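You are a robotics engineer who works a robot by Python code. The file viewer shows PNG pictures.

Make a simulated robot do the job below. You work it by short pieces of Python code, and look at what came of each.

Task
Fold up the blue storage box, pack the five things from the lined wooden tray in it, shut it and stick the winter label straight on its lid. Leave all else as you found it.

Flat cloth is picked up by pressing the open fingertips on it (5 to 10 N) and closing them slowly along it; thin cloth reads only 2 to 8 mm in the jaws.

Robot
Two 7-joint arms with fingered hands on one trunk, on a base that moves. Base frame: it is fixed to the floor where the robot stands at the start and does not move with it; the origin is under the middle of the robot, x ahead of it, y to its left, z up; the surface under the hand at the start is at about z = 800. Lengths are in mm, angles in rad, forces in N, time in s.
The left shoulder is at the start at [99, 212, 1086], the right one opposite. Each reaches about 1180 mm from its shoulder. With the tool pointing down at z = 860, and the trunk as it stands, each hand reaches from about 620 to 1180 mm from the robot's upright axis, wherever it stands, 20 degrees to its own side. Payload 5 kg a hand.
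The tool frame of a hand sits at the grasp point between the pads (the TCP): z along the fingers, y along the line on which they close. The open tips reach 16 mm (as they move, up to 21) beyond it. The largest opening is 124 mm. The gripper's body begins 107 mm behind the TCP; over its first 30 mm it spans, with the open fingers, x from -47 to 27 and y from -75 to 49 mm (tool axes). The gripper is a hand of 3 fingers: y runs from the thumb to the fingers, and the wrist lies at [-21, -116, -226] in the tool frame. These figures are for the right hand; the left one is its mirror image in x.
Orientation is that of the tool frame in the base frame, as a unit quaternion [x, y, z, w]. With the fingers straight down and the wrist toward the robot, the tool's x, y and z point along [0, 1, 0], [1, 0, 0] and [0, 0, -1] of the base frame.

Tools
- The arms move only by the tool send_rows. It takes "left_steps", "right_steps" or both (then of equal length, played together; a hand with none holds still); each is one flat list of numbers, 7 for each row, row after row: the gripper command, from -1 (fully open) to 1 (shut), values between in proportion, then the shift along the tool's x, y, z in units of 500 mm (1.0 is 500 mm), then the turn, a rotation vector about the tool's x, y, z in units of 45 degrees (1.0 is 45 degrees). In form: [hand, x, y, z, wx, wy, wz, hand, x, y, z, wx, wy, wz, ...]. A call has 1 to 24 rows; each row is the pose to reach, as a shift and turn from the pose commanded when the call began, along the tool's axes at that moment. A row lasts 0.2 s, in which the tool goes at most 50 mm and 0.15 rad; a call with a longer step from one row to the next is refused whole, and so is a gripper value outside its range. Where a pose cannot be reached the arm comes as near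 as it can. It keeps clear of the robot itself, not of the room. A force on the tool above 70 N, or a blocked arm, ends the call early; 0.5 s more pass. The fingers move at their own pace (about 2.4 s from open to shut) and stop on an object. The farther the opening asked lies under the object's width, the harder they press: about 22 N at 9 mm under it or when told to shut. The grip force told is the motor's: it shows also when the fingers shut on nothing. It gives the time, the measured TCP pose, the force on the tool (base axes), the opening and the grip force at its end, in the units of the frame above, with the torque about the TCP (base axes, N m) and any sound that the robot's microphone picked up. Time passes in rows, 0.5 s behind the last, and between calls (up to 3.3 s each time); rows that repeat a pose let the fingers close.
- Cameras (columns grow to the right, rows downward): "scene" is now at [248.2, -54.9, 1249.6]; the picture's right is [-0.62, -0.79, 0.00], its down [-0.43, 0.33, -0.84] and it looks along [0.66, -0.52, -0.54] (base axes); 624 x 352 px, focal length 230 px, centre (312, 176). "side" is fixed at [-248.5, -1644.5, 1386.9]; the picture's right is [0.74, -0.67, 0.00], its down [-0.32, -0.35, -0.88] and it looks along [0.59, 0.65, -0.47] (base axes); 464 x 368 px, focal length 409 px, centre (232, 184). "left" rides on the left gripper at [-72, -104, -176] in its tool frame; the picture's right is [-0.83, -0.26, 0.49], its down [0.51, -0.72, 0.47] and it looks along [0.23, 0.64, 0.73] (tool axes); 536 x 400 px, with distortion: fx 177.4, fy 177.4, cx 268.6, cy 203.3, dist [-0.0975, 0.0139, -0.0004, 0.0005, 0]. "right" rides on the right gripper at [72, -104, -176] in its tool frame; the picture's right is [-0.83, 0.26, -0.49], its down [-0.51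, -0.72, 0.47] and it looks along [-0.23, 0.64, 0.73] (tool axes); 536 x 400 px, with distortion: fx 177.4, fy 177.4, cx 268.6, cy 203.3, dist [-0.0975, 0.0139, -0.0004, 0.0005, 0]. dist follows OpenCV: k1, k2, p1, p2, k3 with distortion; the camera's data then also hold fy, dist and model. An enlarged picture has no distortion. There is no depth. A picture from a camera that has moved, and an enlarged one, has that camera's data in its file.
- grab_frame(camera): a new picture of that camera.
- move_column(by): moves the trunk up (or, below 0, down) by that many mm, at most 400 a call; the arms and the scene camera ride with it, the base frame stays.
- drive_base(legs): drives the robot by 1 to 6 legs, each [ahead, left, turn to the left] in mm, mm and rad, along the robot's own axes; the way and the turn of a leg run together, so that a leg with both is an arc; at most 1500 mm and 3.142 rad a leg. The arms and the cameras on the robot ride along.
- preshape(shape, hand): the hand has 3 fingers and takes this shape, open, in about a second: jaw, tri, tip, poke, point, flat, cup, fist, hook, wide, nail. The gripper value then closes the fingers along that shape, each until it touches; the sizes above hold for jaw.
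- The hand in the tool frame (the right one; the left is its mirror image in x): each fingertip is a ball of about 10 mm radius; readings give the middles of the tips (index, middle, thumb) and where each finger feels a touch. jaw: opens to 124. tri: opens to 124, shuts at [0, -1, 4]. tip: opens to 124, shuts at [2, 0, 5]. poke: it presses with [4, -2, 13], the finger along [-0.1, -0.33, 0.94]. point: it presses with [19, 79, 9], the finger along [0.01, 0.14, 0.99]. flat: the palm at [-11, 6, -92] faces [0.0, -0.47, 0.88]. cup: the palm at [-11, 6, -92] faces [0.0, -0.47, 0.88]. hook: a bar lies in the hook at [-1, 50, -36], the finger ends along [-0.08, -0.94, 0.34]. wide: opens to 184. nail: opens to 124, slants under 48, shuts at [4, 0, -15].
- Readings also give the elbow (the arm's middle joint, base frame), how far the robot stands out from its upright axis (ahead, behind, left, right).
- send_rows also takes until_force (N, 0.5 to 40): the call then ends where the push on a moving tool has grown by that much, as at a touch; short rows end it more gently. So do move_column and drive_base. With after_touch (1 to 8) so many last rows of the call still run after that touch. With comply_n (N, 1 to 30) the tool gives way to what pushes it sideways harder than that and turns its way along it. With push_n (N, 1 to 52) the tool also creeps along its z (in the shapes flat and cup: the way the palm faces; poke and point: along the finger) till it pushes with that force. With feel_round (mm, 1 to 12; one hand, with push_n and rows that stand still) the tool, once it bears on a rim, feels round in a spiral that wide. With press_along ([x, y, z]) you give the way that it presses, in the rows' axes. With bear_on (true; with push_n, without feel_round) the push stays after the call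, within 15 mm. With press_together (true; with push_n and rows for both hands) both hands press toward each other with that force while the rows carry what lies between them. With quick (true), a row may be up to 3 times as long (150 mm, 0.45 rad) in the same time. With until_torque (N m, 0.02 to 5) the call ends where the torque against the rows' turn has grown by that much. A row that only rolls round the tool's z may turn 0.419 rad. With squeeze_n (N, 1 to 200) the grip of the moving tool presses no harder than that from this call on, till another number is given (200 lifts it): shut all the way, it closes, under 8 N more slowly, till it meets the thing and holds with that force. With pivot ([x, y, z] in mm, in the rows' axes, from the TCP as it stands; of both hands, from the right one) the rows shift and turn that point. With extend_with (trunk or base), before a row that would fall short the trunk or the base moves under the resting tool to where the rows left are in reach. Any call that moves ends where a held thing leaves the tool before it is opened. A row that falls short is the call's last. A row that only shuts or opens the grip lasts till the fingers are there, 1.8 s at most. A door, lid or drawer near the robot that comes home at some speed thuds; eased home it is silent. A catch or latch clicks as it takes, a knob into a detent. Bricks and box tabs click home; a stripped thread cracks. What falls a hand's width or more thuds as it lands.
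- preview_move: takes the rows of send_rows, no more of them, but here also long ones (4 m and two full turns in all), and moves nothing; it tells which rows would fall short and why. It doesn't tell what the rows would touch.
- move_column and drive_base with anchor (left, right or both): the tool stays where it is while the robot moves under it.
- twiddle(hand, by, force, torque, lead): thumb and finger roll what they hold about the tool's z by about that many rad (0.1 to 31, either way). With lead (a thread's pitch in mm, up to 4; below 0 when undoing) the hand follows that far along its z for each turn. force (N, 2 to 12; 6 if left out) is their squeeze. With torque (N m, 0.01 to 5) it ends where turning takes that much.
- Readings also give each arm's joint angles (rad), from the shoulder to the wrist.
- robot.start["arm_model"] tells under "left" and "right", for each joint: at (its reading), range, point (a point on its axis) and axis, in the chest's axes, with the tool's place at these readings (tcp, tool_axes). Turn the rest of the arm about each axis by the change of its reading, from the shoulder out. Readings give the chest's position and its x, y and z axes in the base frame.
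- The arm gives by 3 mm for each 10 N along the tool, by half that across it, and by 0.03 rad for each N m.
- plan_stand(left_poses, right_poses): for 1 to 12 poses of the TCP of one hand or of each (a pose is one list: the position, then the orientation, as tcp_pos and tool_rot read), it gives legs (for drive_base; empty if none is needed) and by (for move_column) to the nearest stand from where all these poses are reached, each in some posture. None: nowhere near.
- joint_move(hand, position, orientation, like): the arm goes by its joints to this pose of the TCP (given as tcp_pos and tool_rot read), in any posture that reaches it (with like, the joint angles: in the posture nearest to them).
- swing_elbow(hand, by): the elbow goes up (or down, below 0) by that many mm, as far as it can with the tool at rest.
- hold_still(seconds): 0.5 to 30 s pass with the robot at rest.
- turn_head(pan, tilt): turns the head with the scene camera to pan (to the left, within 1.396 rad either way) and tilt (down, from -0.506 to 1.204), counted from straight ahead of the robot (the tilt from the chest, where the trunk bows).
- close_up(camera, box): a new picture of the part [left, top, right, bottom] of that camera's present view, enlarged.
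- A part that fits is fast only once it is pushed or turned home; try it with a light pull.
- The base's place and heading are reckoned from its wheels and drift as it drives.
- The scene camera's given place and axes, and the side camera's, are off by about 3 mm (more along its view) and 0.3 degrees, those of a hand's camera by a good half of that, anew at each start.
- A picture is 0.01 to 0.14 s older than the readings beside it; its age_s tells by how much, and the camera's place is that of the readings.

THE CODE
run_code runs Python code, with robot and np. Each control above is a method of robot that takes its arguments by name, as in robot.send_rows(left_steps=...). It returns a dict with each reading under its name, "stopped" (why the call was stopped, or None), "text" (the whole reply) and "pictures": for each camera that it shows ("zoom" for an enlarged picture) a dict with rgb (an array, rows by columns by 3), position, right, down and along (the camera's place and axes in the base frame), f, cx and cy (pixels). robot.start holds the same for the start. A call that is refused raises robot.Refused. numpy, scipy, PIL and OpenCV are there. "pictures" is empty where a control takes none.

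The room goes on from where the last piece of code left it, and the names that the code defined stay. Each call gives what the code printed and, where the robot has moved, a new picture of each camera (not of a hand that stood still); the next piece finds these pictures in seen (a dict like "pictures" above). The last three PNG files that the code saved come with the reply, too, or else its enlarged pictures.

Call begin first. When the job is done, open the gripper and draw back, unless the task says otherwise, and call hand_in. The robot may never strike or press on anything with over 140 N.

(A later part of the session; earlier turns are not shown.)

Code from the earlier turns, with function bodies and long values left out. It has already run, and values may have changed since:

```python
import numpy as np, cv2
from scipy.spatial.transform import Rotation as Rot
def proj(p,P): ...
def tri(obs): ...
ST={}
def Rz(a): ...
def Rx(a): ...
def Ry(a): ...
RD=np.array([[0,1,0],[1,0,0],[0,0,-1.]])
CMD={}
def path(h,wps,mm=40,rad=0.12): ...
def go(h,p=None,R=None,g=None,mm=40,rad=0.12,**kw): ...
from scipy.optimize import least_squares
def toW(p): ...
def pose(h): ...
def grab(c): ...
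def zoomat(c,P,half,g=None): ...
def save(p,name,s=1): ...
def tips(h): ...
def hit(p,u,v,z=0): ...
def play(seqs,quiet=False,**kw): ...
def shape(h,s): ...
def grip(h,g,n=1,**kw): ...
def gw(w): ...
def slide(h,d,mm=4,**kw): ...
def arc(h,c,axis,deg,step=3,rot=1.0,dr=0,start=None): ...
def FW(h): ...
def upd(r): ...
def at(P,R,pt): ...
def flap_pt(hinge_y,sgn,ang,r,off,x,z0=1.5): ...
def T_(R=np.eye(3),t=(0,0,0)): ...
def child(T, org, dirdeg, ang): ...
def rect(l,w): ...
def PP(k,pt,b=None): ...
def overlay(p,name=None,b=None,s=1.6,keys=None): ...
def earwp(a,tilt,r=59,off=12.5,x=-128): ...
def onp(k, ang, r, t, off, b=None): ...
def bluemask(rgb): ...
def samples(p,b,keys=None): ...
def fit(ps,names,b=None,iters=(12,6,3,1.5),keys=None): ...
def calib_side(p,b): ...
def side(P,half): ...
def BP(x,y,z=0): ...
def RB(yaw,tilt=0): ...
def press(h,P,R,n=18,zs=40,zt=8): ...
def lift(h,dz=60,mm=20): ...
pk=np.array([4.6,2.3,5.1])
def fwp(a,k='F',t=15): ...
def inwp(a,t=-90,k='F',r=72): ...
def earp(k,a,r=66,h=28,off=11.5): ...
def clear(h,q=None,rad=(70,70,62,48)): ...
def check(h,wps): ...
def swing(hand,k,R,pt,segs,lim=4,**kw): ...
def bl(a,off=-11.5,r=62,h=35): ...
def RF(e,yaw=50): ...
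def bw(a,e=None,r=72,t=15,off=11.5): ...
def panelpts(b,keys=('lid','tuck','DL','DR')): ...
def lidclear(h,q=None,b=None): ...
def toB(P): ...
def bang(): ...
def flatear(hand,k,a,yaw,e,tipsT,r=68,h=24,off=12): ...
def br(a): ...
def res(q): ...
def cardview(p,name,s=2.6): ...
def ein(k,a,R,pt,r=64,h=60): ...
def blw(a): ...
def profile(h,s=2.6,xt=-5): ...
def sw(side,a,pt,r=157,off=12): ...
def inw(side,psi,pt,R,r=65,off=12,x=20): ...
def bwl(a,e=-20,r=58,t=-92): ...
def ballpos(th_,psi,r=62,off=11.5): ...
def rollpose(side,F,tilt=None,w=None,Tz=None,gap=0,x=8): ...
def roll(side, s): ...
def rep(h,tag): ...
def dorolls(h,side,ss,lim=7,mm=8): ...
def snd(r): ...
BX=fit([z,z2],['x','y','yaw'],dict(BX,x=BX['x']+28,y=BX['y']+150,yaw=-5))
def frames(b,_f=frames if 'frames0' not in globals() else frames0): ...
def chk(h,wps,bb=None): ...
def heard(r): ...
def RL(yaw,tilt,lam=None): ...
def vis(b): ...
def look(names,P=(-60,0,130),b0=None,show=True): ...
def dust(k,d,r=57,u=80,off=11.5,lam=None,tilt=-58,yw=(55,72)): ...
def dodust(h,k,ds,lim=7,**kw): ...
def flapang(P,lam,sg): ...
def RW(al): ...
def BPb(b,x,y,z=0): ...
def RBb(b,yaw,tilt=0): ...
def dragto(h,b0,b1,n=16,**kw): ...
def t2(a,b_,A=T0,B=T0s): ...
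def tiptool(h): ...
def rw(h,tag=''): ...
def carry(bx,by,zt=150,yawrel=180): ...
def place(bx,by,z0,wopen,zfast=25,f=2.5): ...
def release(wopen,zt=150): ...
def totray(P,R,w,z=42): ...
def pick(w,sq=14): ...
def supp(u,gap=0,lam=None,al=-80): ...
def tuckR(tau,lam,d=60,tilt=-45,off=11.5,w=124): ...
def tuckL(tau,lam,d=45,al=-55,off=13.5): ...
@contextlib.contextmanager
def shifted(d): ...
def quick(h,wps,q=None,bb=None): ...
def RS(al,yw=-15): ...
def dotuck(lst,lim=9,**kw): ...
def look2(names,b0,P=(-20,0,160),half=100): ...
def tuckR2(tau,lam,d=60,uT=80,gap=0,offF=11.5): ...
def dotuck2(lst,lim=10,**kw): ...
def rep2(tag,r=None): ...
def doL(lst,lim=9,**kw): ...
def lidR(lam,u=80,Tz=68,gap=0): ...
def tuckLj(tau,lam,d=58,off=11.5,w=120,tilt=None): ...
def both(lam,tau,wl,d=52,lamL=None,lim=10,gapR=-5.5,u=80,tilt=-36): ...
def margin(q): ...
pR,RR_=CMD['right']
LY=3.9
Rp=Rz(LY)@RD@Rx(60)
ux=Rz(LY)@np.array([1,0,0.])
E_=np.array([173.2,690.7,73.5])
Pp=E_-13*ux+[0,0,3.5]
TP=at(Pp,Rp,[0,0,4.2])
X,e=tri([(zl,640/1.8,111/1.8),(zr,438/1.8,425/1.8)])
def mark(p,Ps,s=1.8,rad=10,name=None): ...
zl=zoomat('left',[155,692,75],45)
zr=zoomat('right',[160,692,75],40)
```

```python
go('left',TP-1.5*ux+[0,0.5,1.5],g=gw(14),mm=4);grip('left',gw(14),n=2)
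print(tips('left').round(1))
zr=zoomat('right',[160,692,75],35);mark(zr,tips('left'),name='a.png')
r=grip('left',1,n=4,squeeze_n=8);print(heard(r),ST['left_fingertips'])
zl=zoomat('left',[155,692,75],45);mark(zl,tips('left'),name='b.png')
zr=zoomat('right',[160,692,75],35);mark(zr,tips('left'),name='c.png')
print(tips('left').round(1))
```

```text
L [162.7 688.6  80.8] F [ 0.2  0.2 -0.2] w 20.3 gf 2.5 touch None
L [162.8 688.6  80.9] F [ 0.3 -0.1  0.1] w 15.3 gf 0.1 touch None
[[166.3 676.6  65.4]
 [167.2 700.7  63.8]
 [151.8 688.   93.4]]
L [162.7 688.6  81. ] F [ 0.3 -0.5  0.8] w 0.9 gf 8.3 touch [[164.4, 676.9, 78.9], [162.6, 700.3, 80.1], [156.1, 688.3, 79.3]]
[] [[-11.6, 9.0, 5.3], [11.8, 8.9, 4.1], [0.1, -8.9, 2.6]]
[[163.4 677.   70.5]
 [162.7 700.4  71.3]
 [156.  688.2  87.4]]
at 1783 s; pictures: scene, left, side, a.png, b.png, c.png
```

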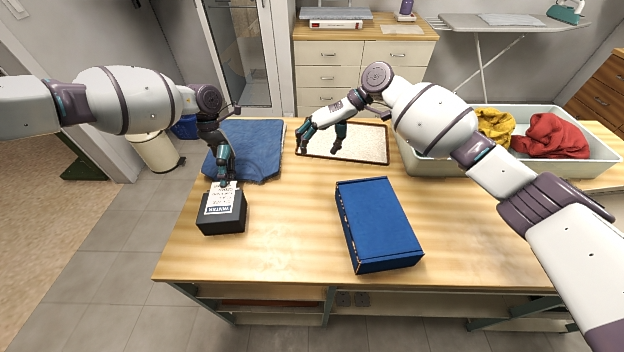

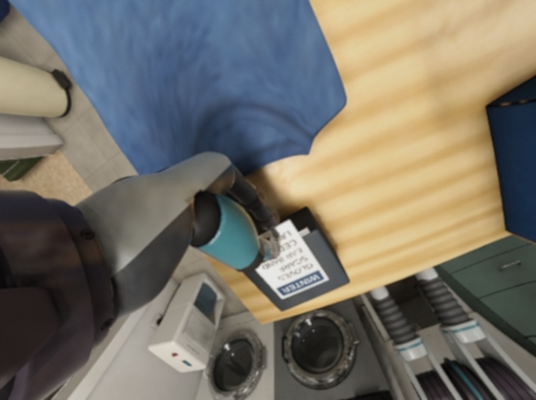

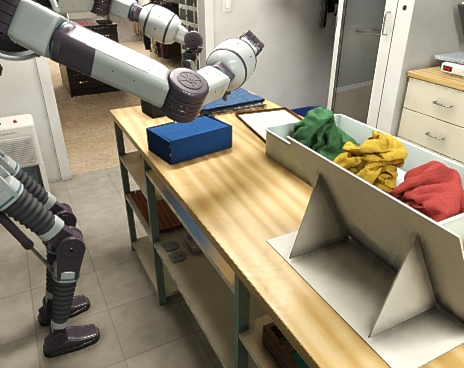

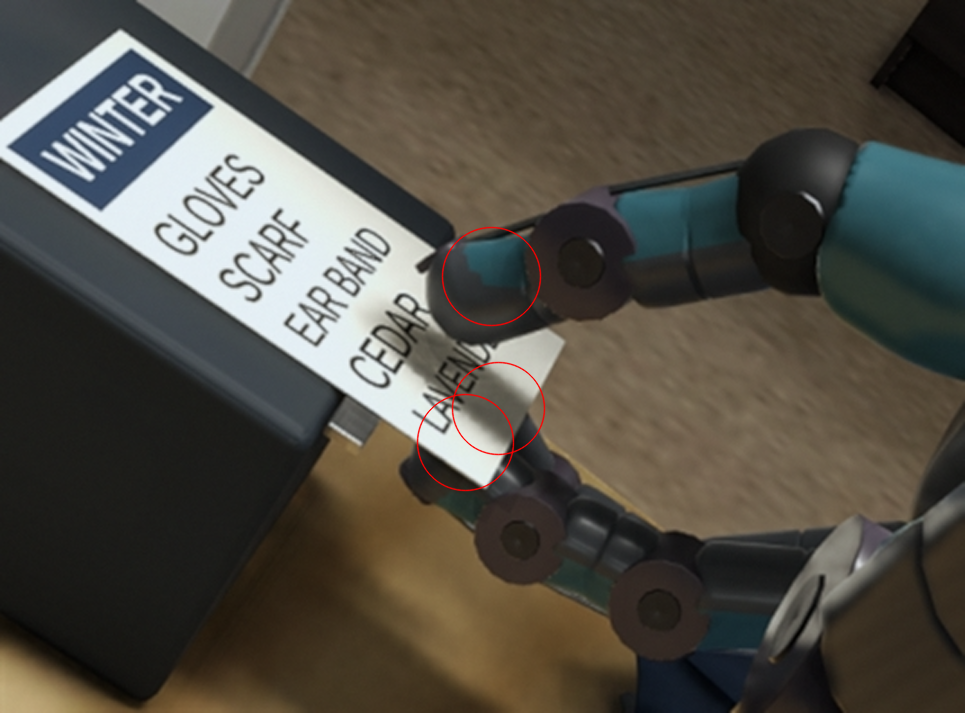

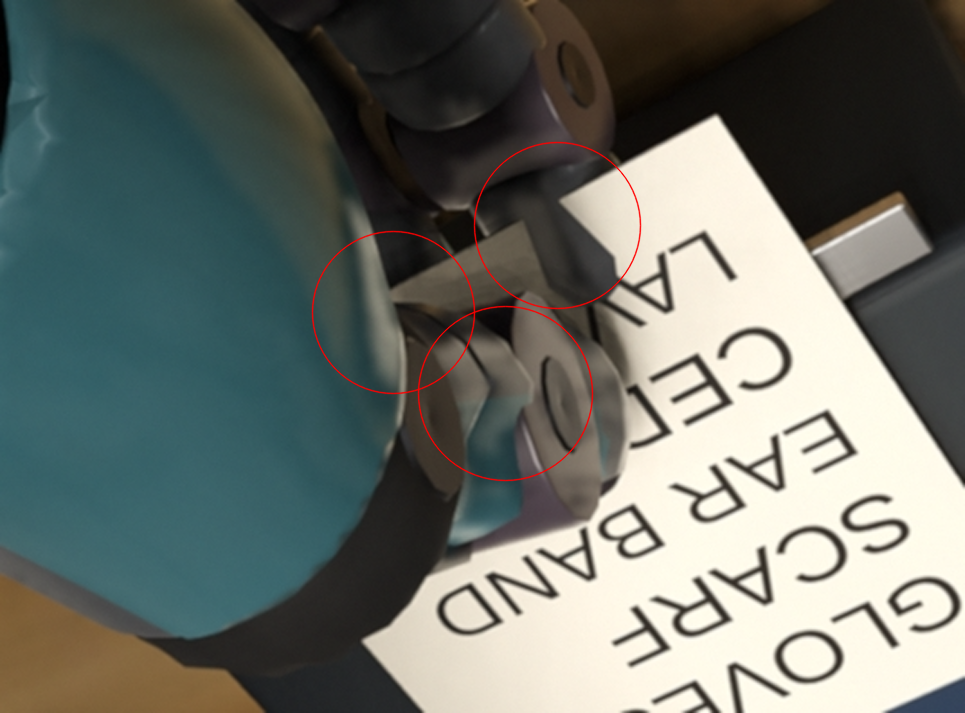

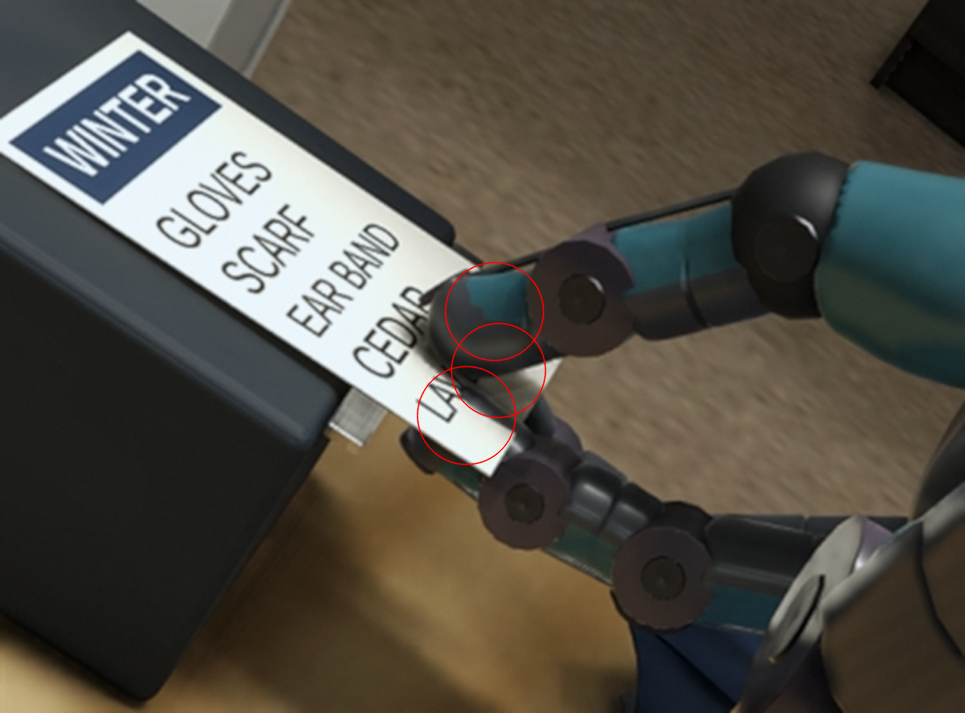

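```python
p0=CMD['left'][0].copy()
for dz in (5,10,18):
    r=go('left',p0+[0,0,dz]+ux*dz*0.1,mm=2.5);print(heard(r),r['stopped'])
    if np.linalg.norm(FW('left'))>4: break
zl=zoomat('left',[135,692,85],55);mark(zl,tips('left'),name='b.png')
zr=zoomat('right',[130,692,85],40);mark(zr,tips('left'),name='c.png')
```

```text
L [163.6 688.9  86.1] F [-0.8 -0.3  0.1] w 0.9 gf 8.1 touch [[165.3, 676.3, 83.0], [162.8, 700.6, 84.5], [157.3, 688.5, 84.1]]
[] None
L [163.4 689.6  90.1] F [-0.4  0.6  0.7] w 0.9 gf 7.7 touch [[163.3, 676.8, 88.7], [162.8, 702.3, 89.1], [157.4, 689.3, 88.3]]
[] None
L [162.9 689.6  99.2] F [-0.6 -0.1 -0.9] w 0.9 gf 8.3 touch [[162.4, 678.0, 96.6], [161.8, 701.5, 98.3], [158.4, 689.6, 97.5]]
[] None
at 1786 s; pictures: scene, left, side, b.png, c.png
```

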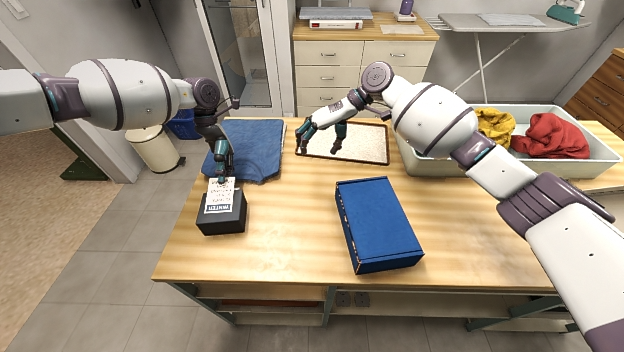

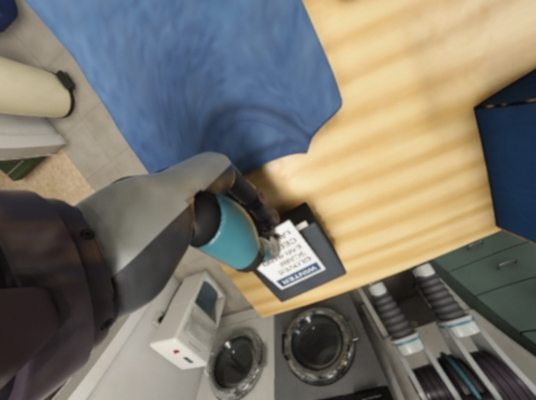

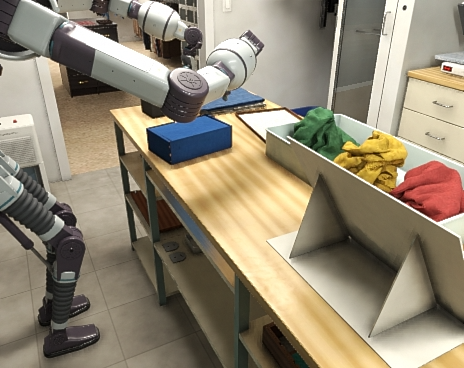

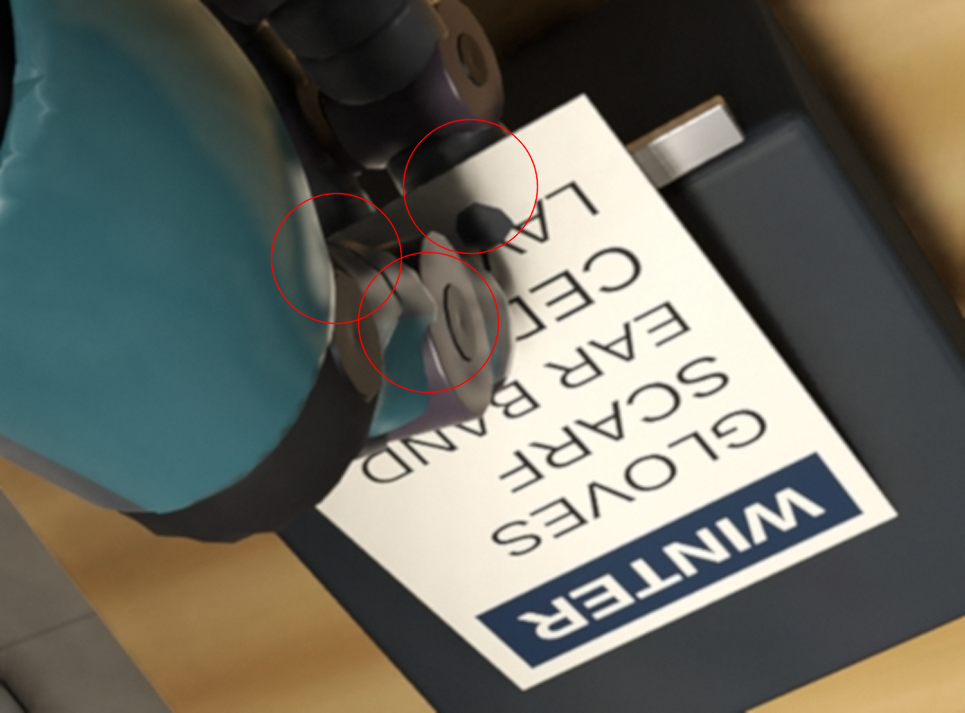

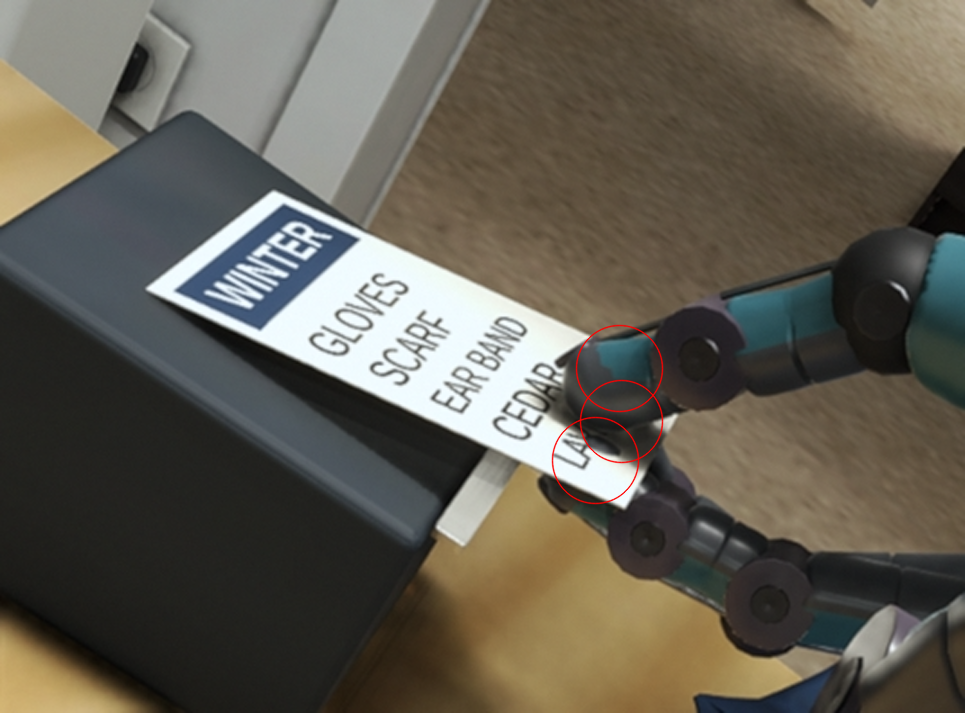

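```python
for dz in (30,45,60,80):
    r=go('left',p0+[0,0,dz]+ux*2,mm=4);print(heard(r),r['stopped'])
    if np.linalg.norm(FW('left'))>4 or r['stopped']: break
zl=zoomat('left',[125,692,130],55);mark(zl,tips('left'),name='b.png')
zr=zoomat('right',[120,692,125],45);mark(zr,tips('left'),name='c.png')
```

```text
L [164.5 689.9 111.9] F [0.  0.8 0.2] w 0.7 gf 8.5 touch [[162.4, 678.2, 110.9], [162.1, 702.3, 110.7], [160.6, 689.4, 110.7]]
[] None
L [164.7 690.2 125.1] F [ 0.2  1.  -0.5] w 0.7 gf 8.2 touch [[161.7, 677.4, 123.2], [161.6, 701.8, 124.0], [159.7, 689.5, 124.0]]
[] None
L [163.1 688.9 141.5] F [-0.   0.6  0.9] w 0.1 gf 8.1 touch [[162.0, 677.2, 139.7], [159.3, 701.0, 140.4], [159.9, 688.8, 139.9]]
[] None
L [163.6 688.4 159.7] F [-0.8 -0.2  0. ] w 0.2 gf 7.6 touch [[161.2, 675.9, 157.6], [160.4, 702.2, 157.6], [159.8, 687.8, 157.7]]
[] None
at 1791 s; pictures: scene, left, side, b.png, c.png
```

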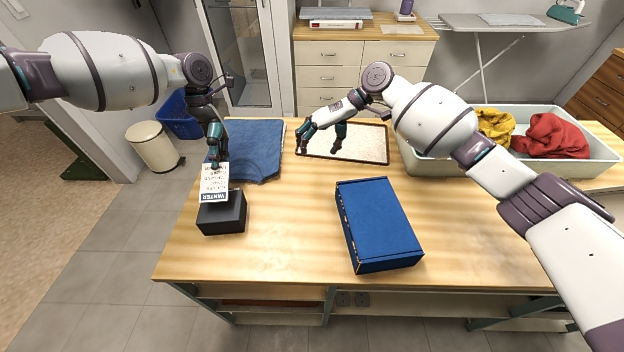

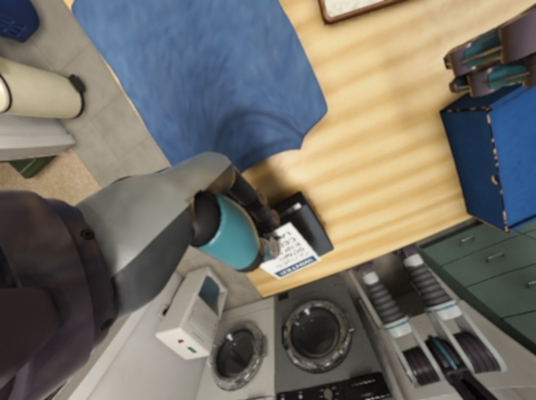

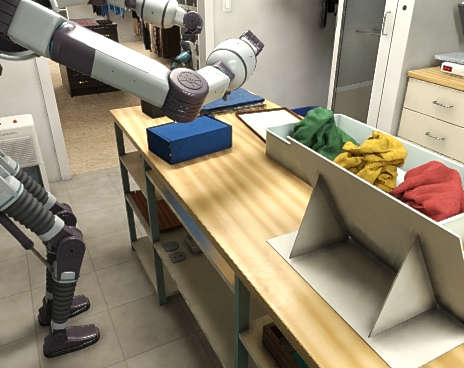

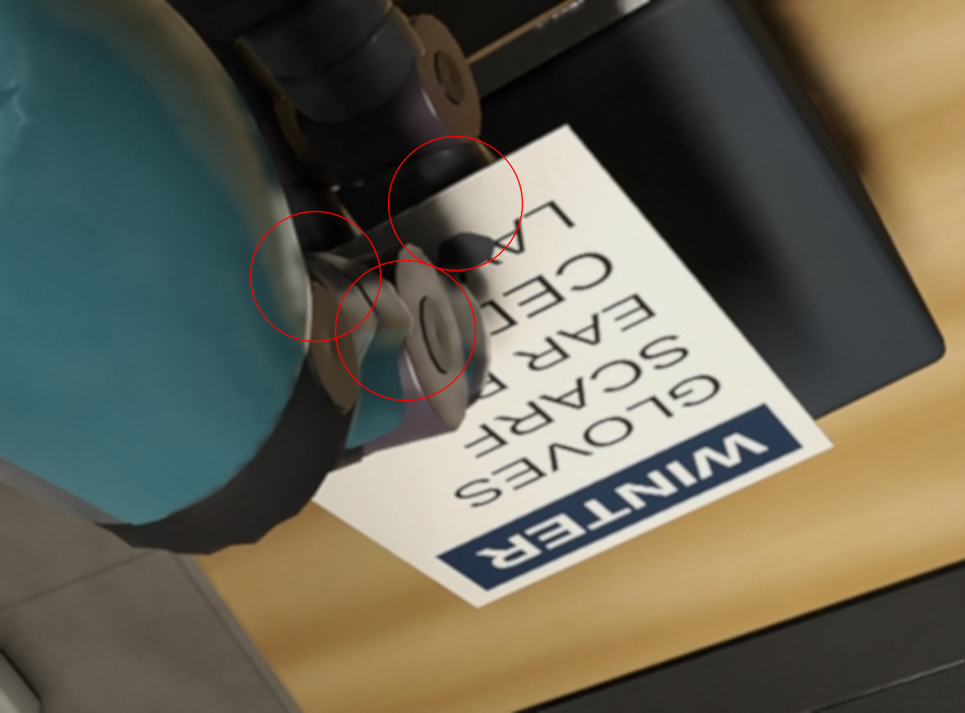

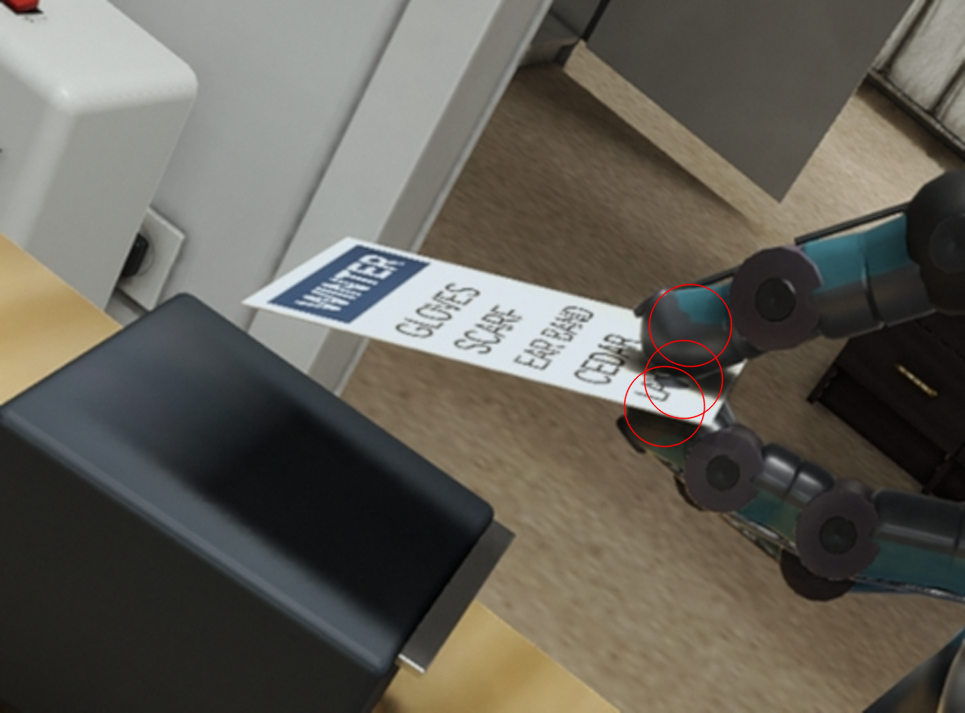

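```python
LL,LW=114.6,76.4
LM=np.array([[-LL/2,LW/2,0],[-LL/2,-LW/2,0],[LL/2,-LW/2,0],[LL/2,LW/2,0]])  # header-left, header-right, free-right, free-left ; +x to the free end
def labfit(obs,c0,R0):
    def res(x):
        R=Rot.from_rotvec(x[3:]).as_matrix()@R0
        return np.concatenate([proj(p,x[:3]+R@LM[i])-np.array(uv) for p,i,uv in obs])
    s=least_squares(res,np.r_[c0,0,0,0]);R=Rot.from_rotvec(s.x[3:]).as_matrix()@R0
    print('res',np.abs(s.fun).max().round(1),'c',s.x[:3].round(1),'ypr',Rot.from_matrix(R).as_euler('ZYX',degrees=True).round(1))
    return s.x[:3],R
f=lambda u,v,s=1.8:((u+0.5)/s-0.5,(v+0.5)/s-0.5)
oL=[(zl,0,f(479,608)),(zl,1,f(833,446)),(zl,2,f(568,124))]
oR=[(zr,0,f(350,237)),(zr,1,f(243,301)),(zr,2,f(712,425)),(zr,3,f(745,362))]
R0l=Rz(4)@Ry(-23)
cL,RLb=labfit(oL,[115,690,140],R0l);c2,R2_=labfit(oL+oR,[115,690,140],R0l);labfit(oR,[115,690,140],R0l)
p,R=pose('left')
for c_,R_ in ((cL,RLb),(c2,R2_)):
    print('in tool',(R.T@(c_-p)).round(1),(R.T@R_).round(3).tolist(),[(R.T@(c_+R_@m-p)).round(1).tolist() for m in LM])
print(ST['left_joint angles'])
```

```text
res 0.0 c [118.2 689.3 141.3] ypr [  2.6 -21.4   0.3]
res 7.4 c [119.3 689.3 139.6] ypr [  2.6 -20.6  -1.8]
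res 2.8 c [120.  695.5 136.2] ypr [  3.4 -20.5  -2.6]
in tool [ 4.  -6.7 48.5] [[-0.023, 1.0, 0.006], [0.151, 0.01, -0.988], [-0.988, -0.022, -0.151]] [[43.5, -15.0, 104.2], [-32.9, -15.8, 105.9], [-35.5, 1.6, -7.3], [40.9, 2.3, -9.0]]
in tool [ 3.9 -4.7 48.3] [[-0.023, 0.999, 0.041], [0.164, 0.045, -0.985], [-0.986, -0.016, -0.165]] [[43.4, -12.4, 104.2], [-32.9, -15.9, 105.4], [-35.5, 2.9, -7.6], [40.8, 6.4, -8.8]]
[2.077, 0.766, -1.979, 1.417, -1.18, 1.56, -2.463]
at 1791 s; pictures: none, as the robot has not moved
```

```python
LinT=(R.T@(cL-p),R.T@RLb)
Rpk=Rz(BX['yaw'])@RD@Rx(-19)
wR=[(np.array([200,330,230.]),RR_),(at(BP(-130,20,200),Rpk,pk),Rpk)]
print('pk',pk);chk('right',wR)
Rq=Rz(BX['yaw']+1.3)@RD@Rx(55)
wL=[(np.array([160,670,220.]),Rp),(np.array([100,500,230.]),Rz(50)@RD@Rx(57)),(BP(42,20,210),Rq),(BP(42,20,115),Rq)]
chk('left',wL)
```

```text
pk [4.6 2.3 5.1]
[200. 330. 230.] err 0 {'stand': 235, 'bin': 168, 'table': 236, 'disp': 491} {'upper': 234, 'fore': 225, 'wrist': 300, 'palm': 226, 'cam': 268} [ 1.45  0.69 -0.9   1.59  1.89 -1.38 -0.98]
[ 33. 104. 204.] err 0 {'stand': 181, 'bin': 188, 'table': 299, 'disp': 663} {'upper': 411, 'fore': 305, 'wrist': 329, 'palm': 198, 'cam': 302} [ 1.03  1.26 -0.67  1.85  2.27 -1.35 -1.35]
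[160. 670. 220.] err 0 {'stand': 958, 'bin': 548, 'table': 361, 'disp': 304} {'upper': 559, 'fore': 464, 'wrist': 488, 'palm': 379, 'cam': 415} [ 2.15  0.77 -1.95  1.46 -1.14  1.62 -2.41]
[100. 500. 230.] err 0 {'stand': 875, 'bin': 482, 'table': 377, 'disp': 297} {'upper': 559, 'fore': 395, 'wrist': 419, 'palm': 282, 'cam': 369} [ 2.22  0.82 -1.97  1.88 -1.12  1.21 -1.32]
[  9. 279. 210.] err 0 {'stand': 703, 'bin': 378, 'table': 362, 'disp': 346} {'upper': 554, 'fore': 294, 'wrist': 318, 'palm': 160, 'cam': 297} [ 2.35  0.39 -2.07  2.2  -1.6   0.8   0.38]
[  9. 279. 115.] err 0 {'stand': 689, 'bin': 334, 'table': 267, 'disp': 267} {'upper': 537, 'fore': 202, 'wrist': 226, 'palm': 72, 'cam': 204} [ 2.22  0.33 -2.17  2.15 -1.83  0.73  0.48]
at 1791 s; pictures: none, as the robot has not moved
```

```python
play({'right':path('right',wR,mm=35,rad=0.1)});shape('right','poke')
r=play({'left':path('left',wL[:3],mm=22,rad=0.07)});print(r['stopped'],ST['left_joint angles'],toW(ST['left_elbow']).round())
zs_=zoomat('scene',BP(0,20,130),70);save(zs_,'a.png',1.6)
zl=zoomat('left',BP(0,20,150),75);save(zl,'b.png',1.8)
print(ST['right_fingertips'])
```

```text
R [ 32.2 103.9 205.4] F [0.2 0.1 0.2] w 76.3 gf 0.1 touch None
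L [  5.7 279.6 210.6] F [ 0.4  1.2 -0.4] w 0.5 gf 8.0 touch [[17.8, 277.5, 207.2], [-7.1, 275.0, 208.2], [6.7, 275.8, 209.2]]
None [2.339, 0.396, -2.056, 2.204, -1.607, 0.806, 0.374] [ -2. 792. 632.]
[[4.7, 1.5, 4.1], [-13.1, -4.0, -55.6], [7.5, -4.6, -50.2]]
at 1802 s; pictures: scene, right, left, side, a.png, b.png
```

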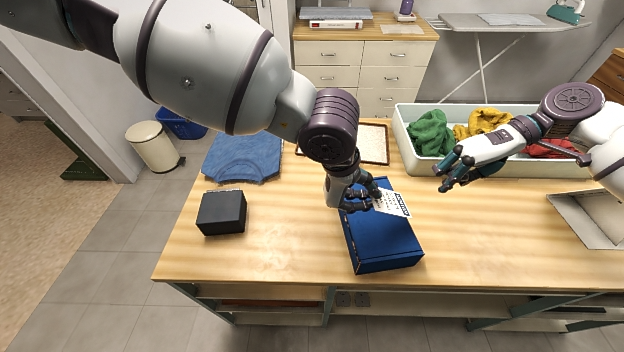

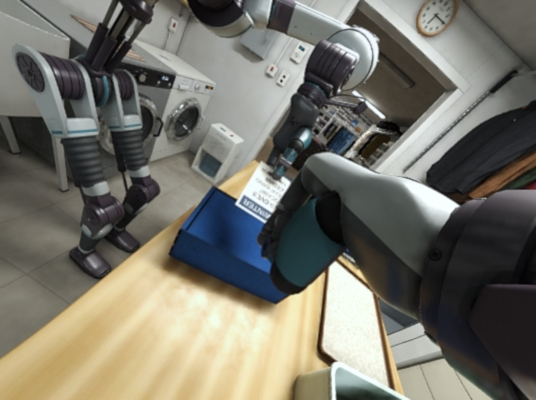

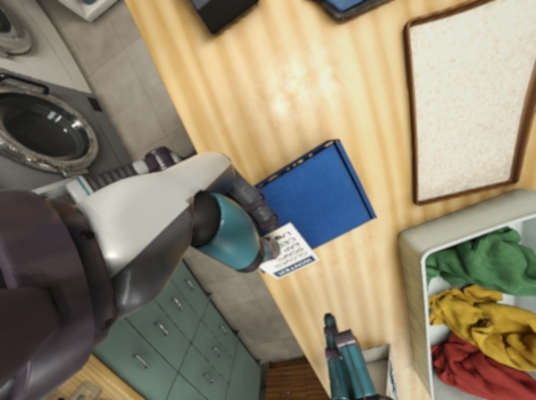

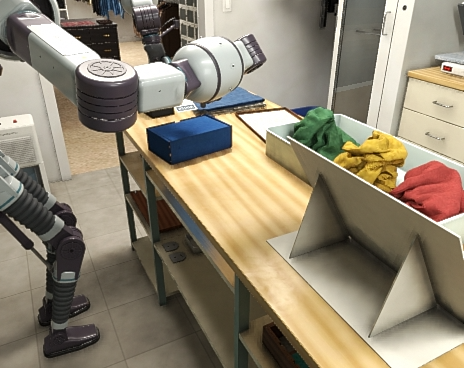

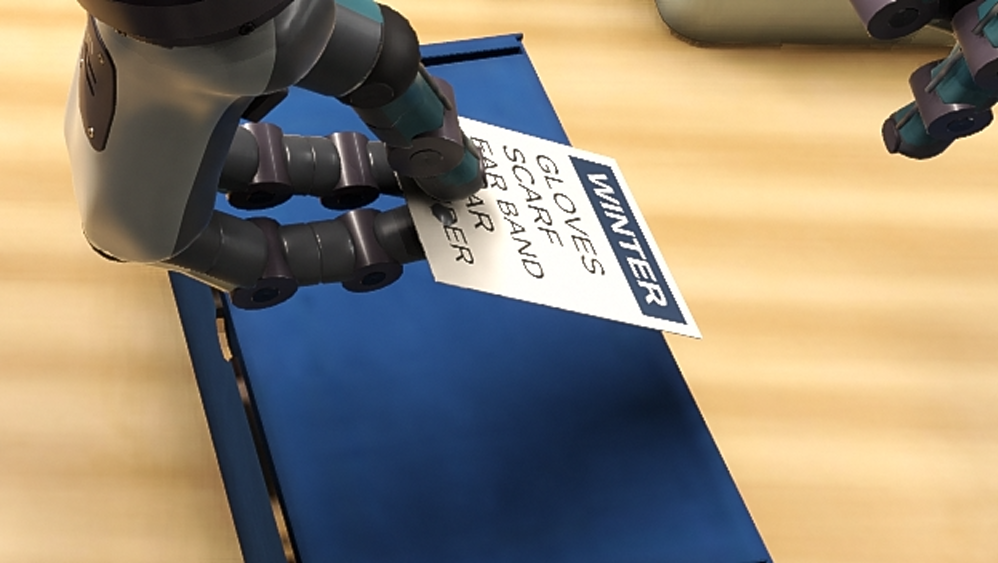

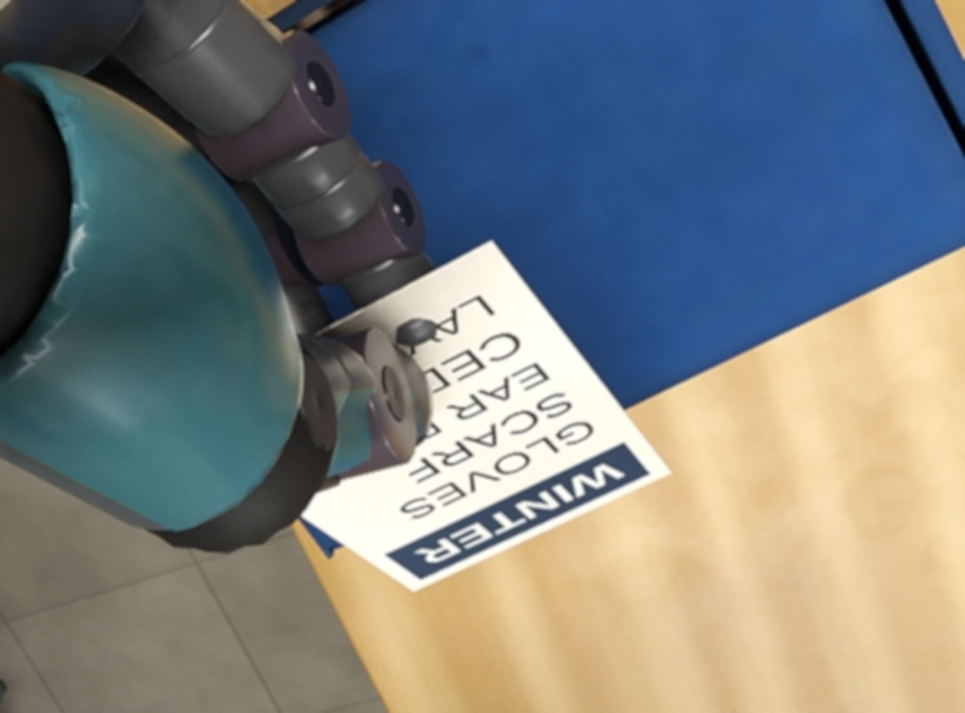

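```python
def labrel(c,Rl,bb):
    loc=lambda P:(Rz(-bb['yaw'])@(P-[bb['x'],bb['y'],0]))
    print(' rel box: c',loc(c).round(1),'ypr',Rot.from_matrix(Rz(-bb['yaw'])@Rl).as_euler('ZYX',degrees=True).round(1),'corners',[loc(c+Rl@m).round(1).tolist() for m in LM])
p,R=pose('left');c0=p+R@LinT[0];R0l=R@LinT[1]
cL,RLb=labfit([(zl,0,f(415,591)),(zl,1,f(671,473)),(zl,2,f(492,240))],c0,R0l)
cS,RSb=labfit([(zs_,0,f(702,339,1.6)),(zs_,1,f(614,158,1.6)),(zs_,3,f(436,282,1.6))],c0,R0l)
gl=grab('left');zw=zoomat('left',BP(0,40,80),100,gl)
bL=fit([zw],['x','y','yaw'],BX);save(overlay(zw,b=bL,s=1.8,keys=['F','B','L1','R1','lid']),'a.png')
zsw=zoomat('scene',BP(0,0,60),85);bS=fit([zsw],['x','y','yaw'],vis(BX));save(overlay(zsw,b=bS,s=1.6,keys=['F','B','L1','R1','lid']),'b.png')
labrel(cL,RLb,bL);labrel(cS,RSb,bS);labrel(c0,R0l,bL)
```

```text
res 0.0 c [  4.5 235.4 188.1] ypr [ 94.4 -26.7   1.9]
res 0.0 c [  1.3 242.8 190. ] ypr [ 94.8 -27.5   1.1]
{'x': 37.7, 'y': 239.3, 'yaw': 96.7} inliers 0.51
{'x': 32.2, 'y': 245.1, 'yaw': 96.6} inliers 0.66
 rel box: c [ -0.   33.4 188.1] ypr [ -2.3 -26.7   1.9] corners [[-50.3, 73.6, 163.5], [-52.2, -2.7, 161.2], [50.2, -6.8, 212.6], [52.1, 69.5, 214.9]]
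 rel box: c [  1.3  31.  190. ] ypr [ -1.8 -27.5   1.1] corners [[-48.7, 70.8, 164.2], [-50.4, -5.6, 162.9], [51.2, -8.8, 215.8], [52.9, 67.6, 217.1]]
 rel box: c [1.000e-01 3.040e+01 1.884e+02] ypr [ -0.6 -26.2   0.3] corners [[-51.0, 69.1, 163.3], [-51.6, -7.3, 162.9], [51.2, -8.3, 213.5], [51.8, 68.1, 213.9]]
at 1802 s; pictures: a.png, b.png
```

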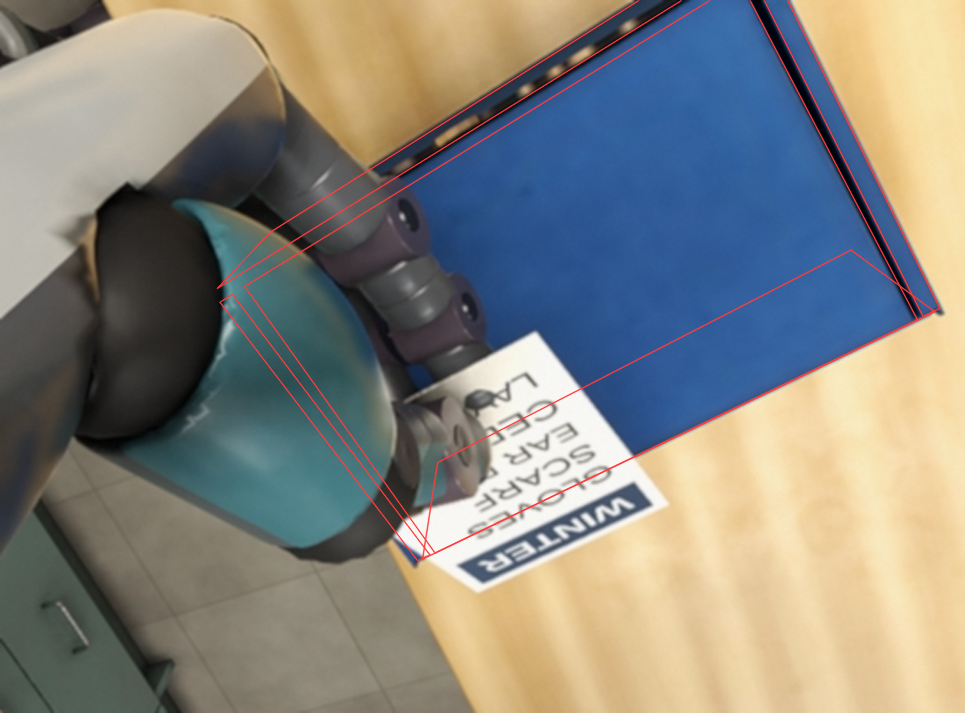

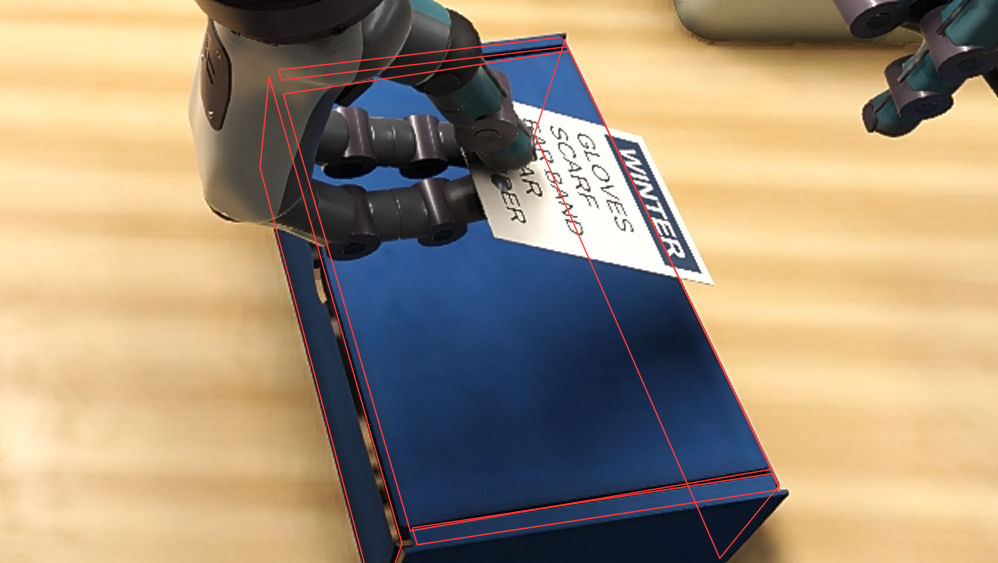

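```python
BX.update(x=35.0,y=239.4,yaw=96.65)
Rb=Rz(BX['yaw'])
p,R=pose('left');LinT=(R.T@(cL-p),R.T@RLb)
Rl_des=Rb@Rz(-0.2)@Ry(-26.7)@Rx(0.4)
Rq=Rl_des@LinT[1].T
hdrT=LinT[0]+LinT[1]@np.array([-LL/2,0,0])
print(hdrT)
tgt=at(BP(-59,20,98),Rq,hdrT)
r=go('left',tgt,Rq,mm=15,rad=0.03);print(r['stopped'])
zs_=zoomat('scene',BP(0,20,100),65);save(zs_,'a.png',1.6)
zl=zoomat('left',BP(-10,20,110),65);save(zl,'b.png',1.8)
zr=zoomat('right',BP(-10,20,110),60);save(zr,'c.png',1.8)
rep('left','')
```

```text
[  9.8258049  -14.73030699 105.37936793]
L [ 13.5 275.8 146. ] F [ 0.1 -0.3  0.1] w 0.5 gf 8.0 touch [[26.1, 274.4, 143.5], [1.5, 271.7, 144.8], [14.1, 272.2, 144.8]]
None
 F [ 0.1 -0.3  0.1] w 0.5 tips [[40.0, 5.0, 138.0], [39.0, 29.0, 137.0], [31.0, 17.0, 152.0]] touch [[36.0, 5.0, 144.0], [36.0, 30.0, 145.0], [35.0, 17.0, 145.0]]
at 1804 s; pictures: scene, left, side, a.png, b.png, c.png
```

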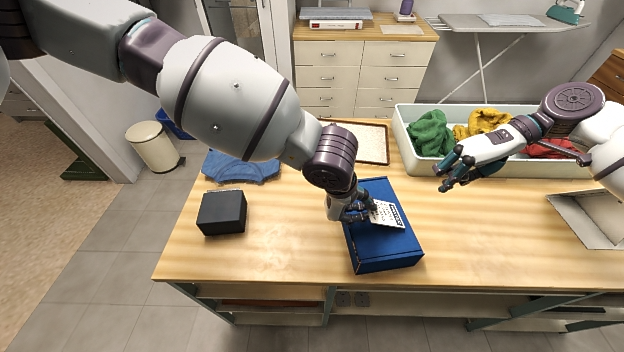

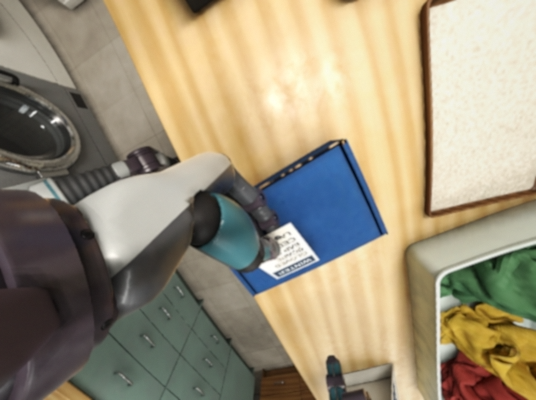

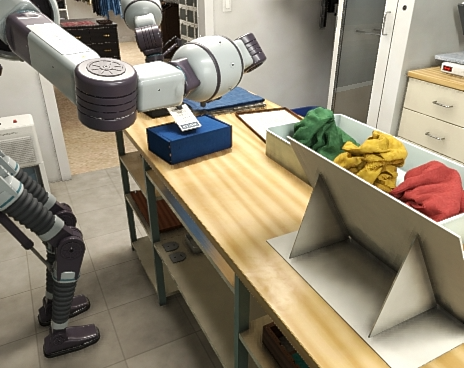

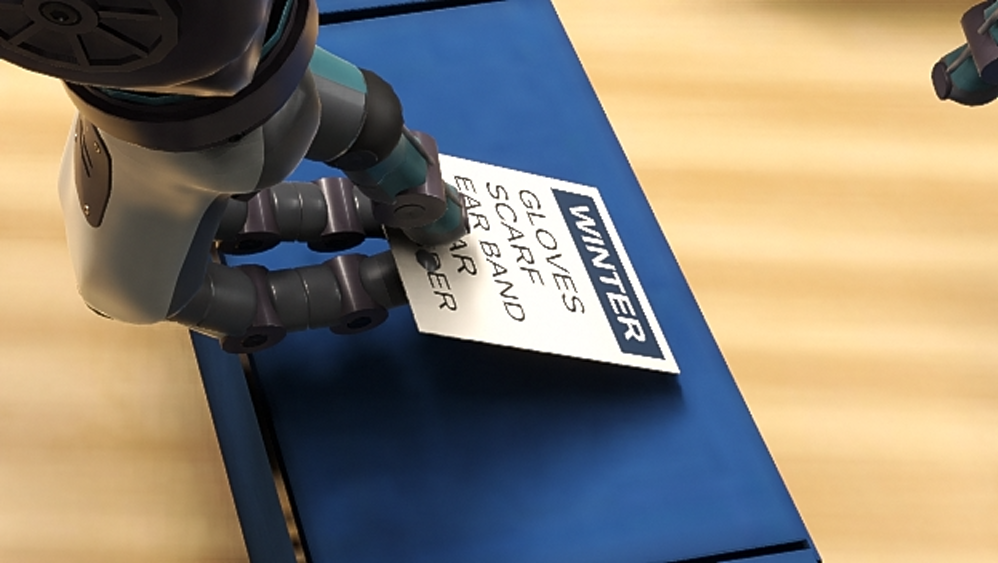

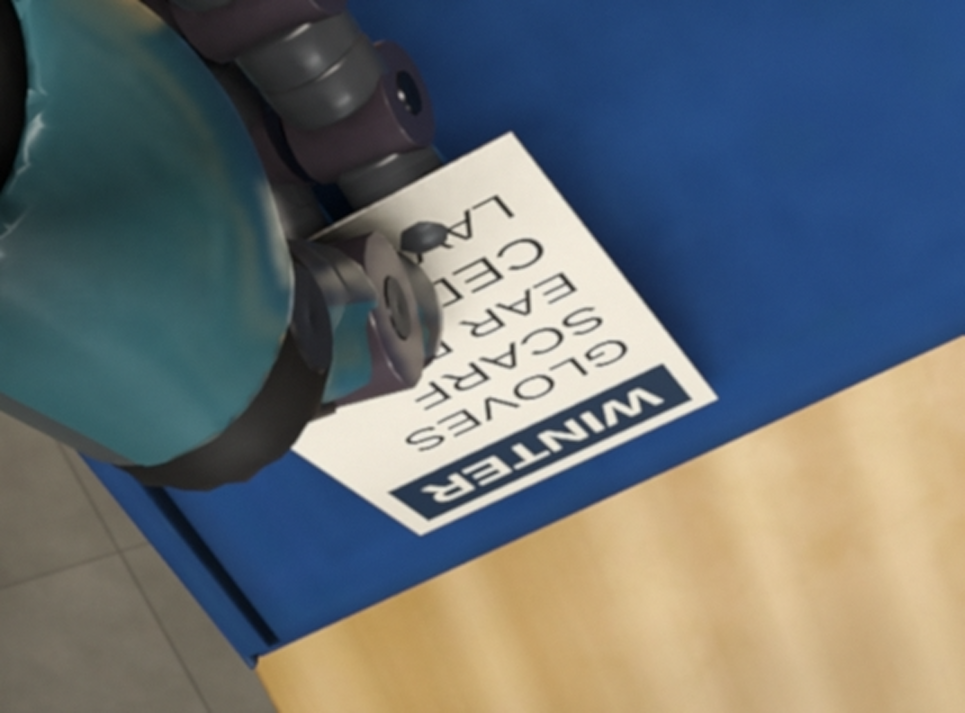

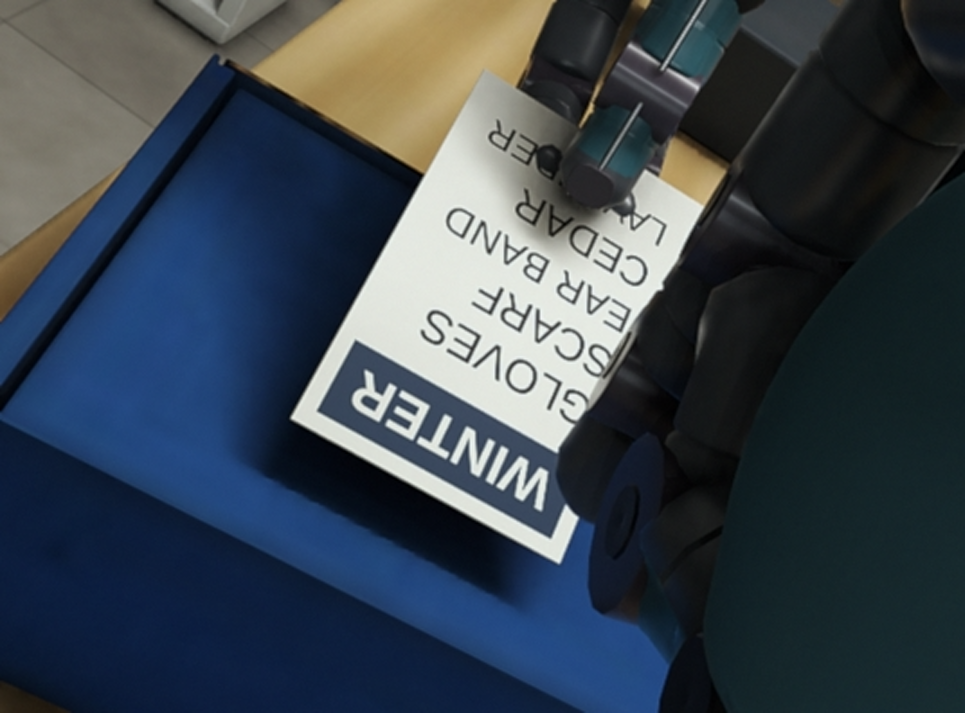

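```python
def ang(a,c): d=c-a;return np.degrees(np.arctan2(d[1],d[0]))
for nm,p_,s,h0,h1,e0,e1 in [('L',zl,1.8,(421,536),(718,399),(260,656),(964,334)),('S',zs_,1.6,(679,374),(598,187),(808,540),(551,2)),('R',zr,1.8,(291,419),(561,563),(2,416),(583,712))]:
    A_=hit(p_,*f(*h0,s),98);B_=hit(p_,*f(*h1,s),98);C_=hit(p_,*f(*e0,s),87.3);D_=hit(p_,*f(*e1,s),87.3)
    print(nm,'hdr',round(ang(A_,B_),2),'hinge',round(ang(C_,D_),2),toB(A_).round(1),toB(B_).round(1),toB(C_).round(1),toB(D_).round(1),np.linalg.norm(A_-B_).round(1))
p,R=pose('left');c0=p+R@LinT[0];R0l=R@LinT[1]
cL,RLb=labfit([(zl,0,f(421,536)),(zl,1,f(718,399)),(zl,2,f(512,131))],c0,R0l);labrel(cL,RLb,BX)
cS,RSb=labfit([(zs_,0,f(679,374,1.6)),(zs_,1,f(598,187,1.6)),(zs_,3,f(418,332,1.6))],c0,R0l);labrel(cS,RSb,bS)
cR,RRb=labfit([(zr,0,f(291,419)),(zr,1,f(561,563)),(zr,3,f(486,69))],c0,R0l);labrel(cR,RRb,BX)
```

```text
L hdr 6.5 hinge 6.76 [-57.1  61.4  98. ] [-57.3 -15.7  98. ] [-77.7 122.1  87.3] [-77.4 -69.7  87.3] 77.1
S hdr 5.14 hinge 6.35 [-48.7  62.5  98. ] [-50.7 -14.5  98. ] [-71.  120.4  87.3] [ -72.2 -110.8   87.3] 77.0
R hdr 6.19 hinge 6.0 [-53.9  58.9  98. ] [-54.6 -17.2  98. ] [-81.7 113.8  87.3] [-83.4 -34.8  87.3] 76.1
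res 0.0 c [ 14.  232.  125.4] ypr [ 95.9 -26.9   0.5]
 rel box: c [ -4.9  21.7 125.4] ypr [ -0.7 -26.9   0.5] corners [[-55.7, 60.6, 99.8], [-56.3, -15.8, 99.3], [45.9, -17.1, 151.0], [46.5, 59.3, 151.6]]
res 0.0 c [ 11.5 238.1 124.3] ypr [ 95.9 -27.1  -0.9]
 rel box: c [ -4.5  21.4 124.3] ypr [ -0.6 -27.1  -0.9] corners [[-54.9, 60.1, 97.7], [-56.2, -16.3, 98.7], [45.8, -17.4, 151.0], [47.1, 59.0, 149.9]]
res 0.0 c [ 15.8 235.7 122.7] ypr [ 95.7 -27.9  -1.2]
 rel box: c [ -1.5  19.5 122.7] ypr [ -0.9 -27.9  -1.2] corners [[-51.1, 58.5, 95.1], [-53.1, -17.9, 96.5], [48.1, -19.5, 150.2], [50.1, 56.8, 148.8]]
at 1804 s; pictures: none, as the robot has not moved
```

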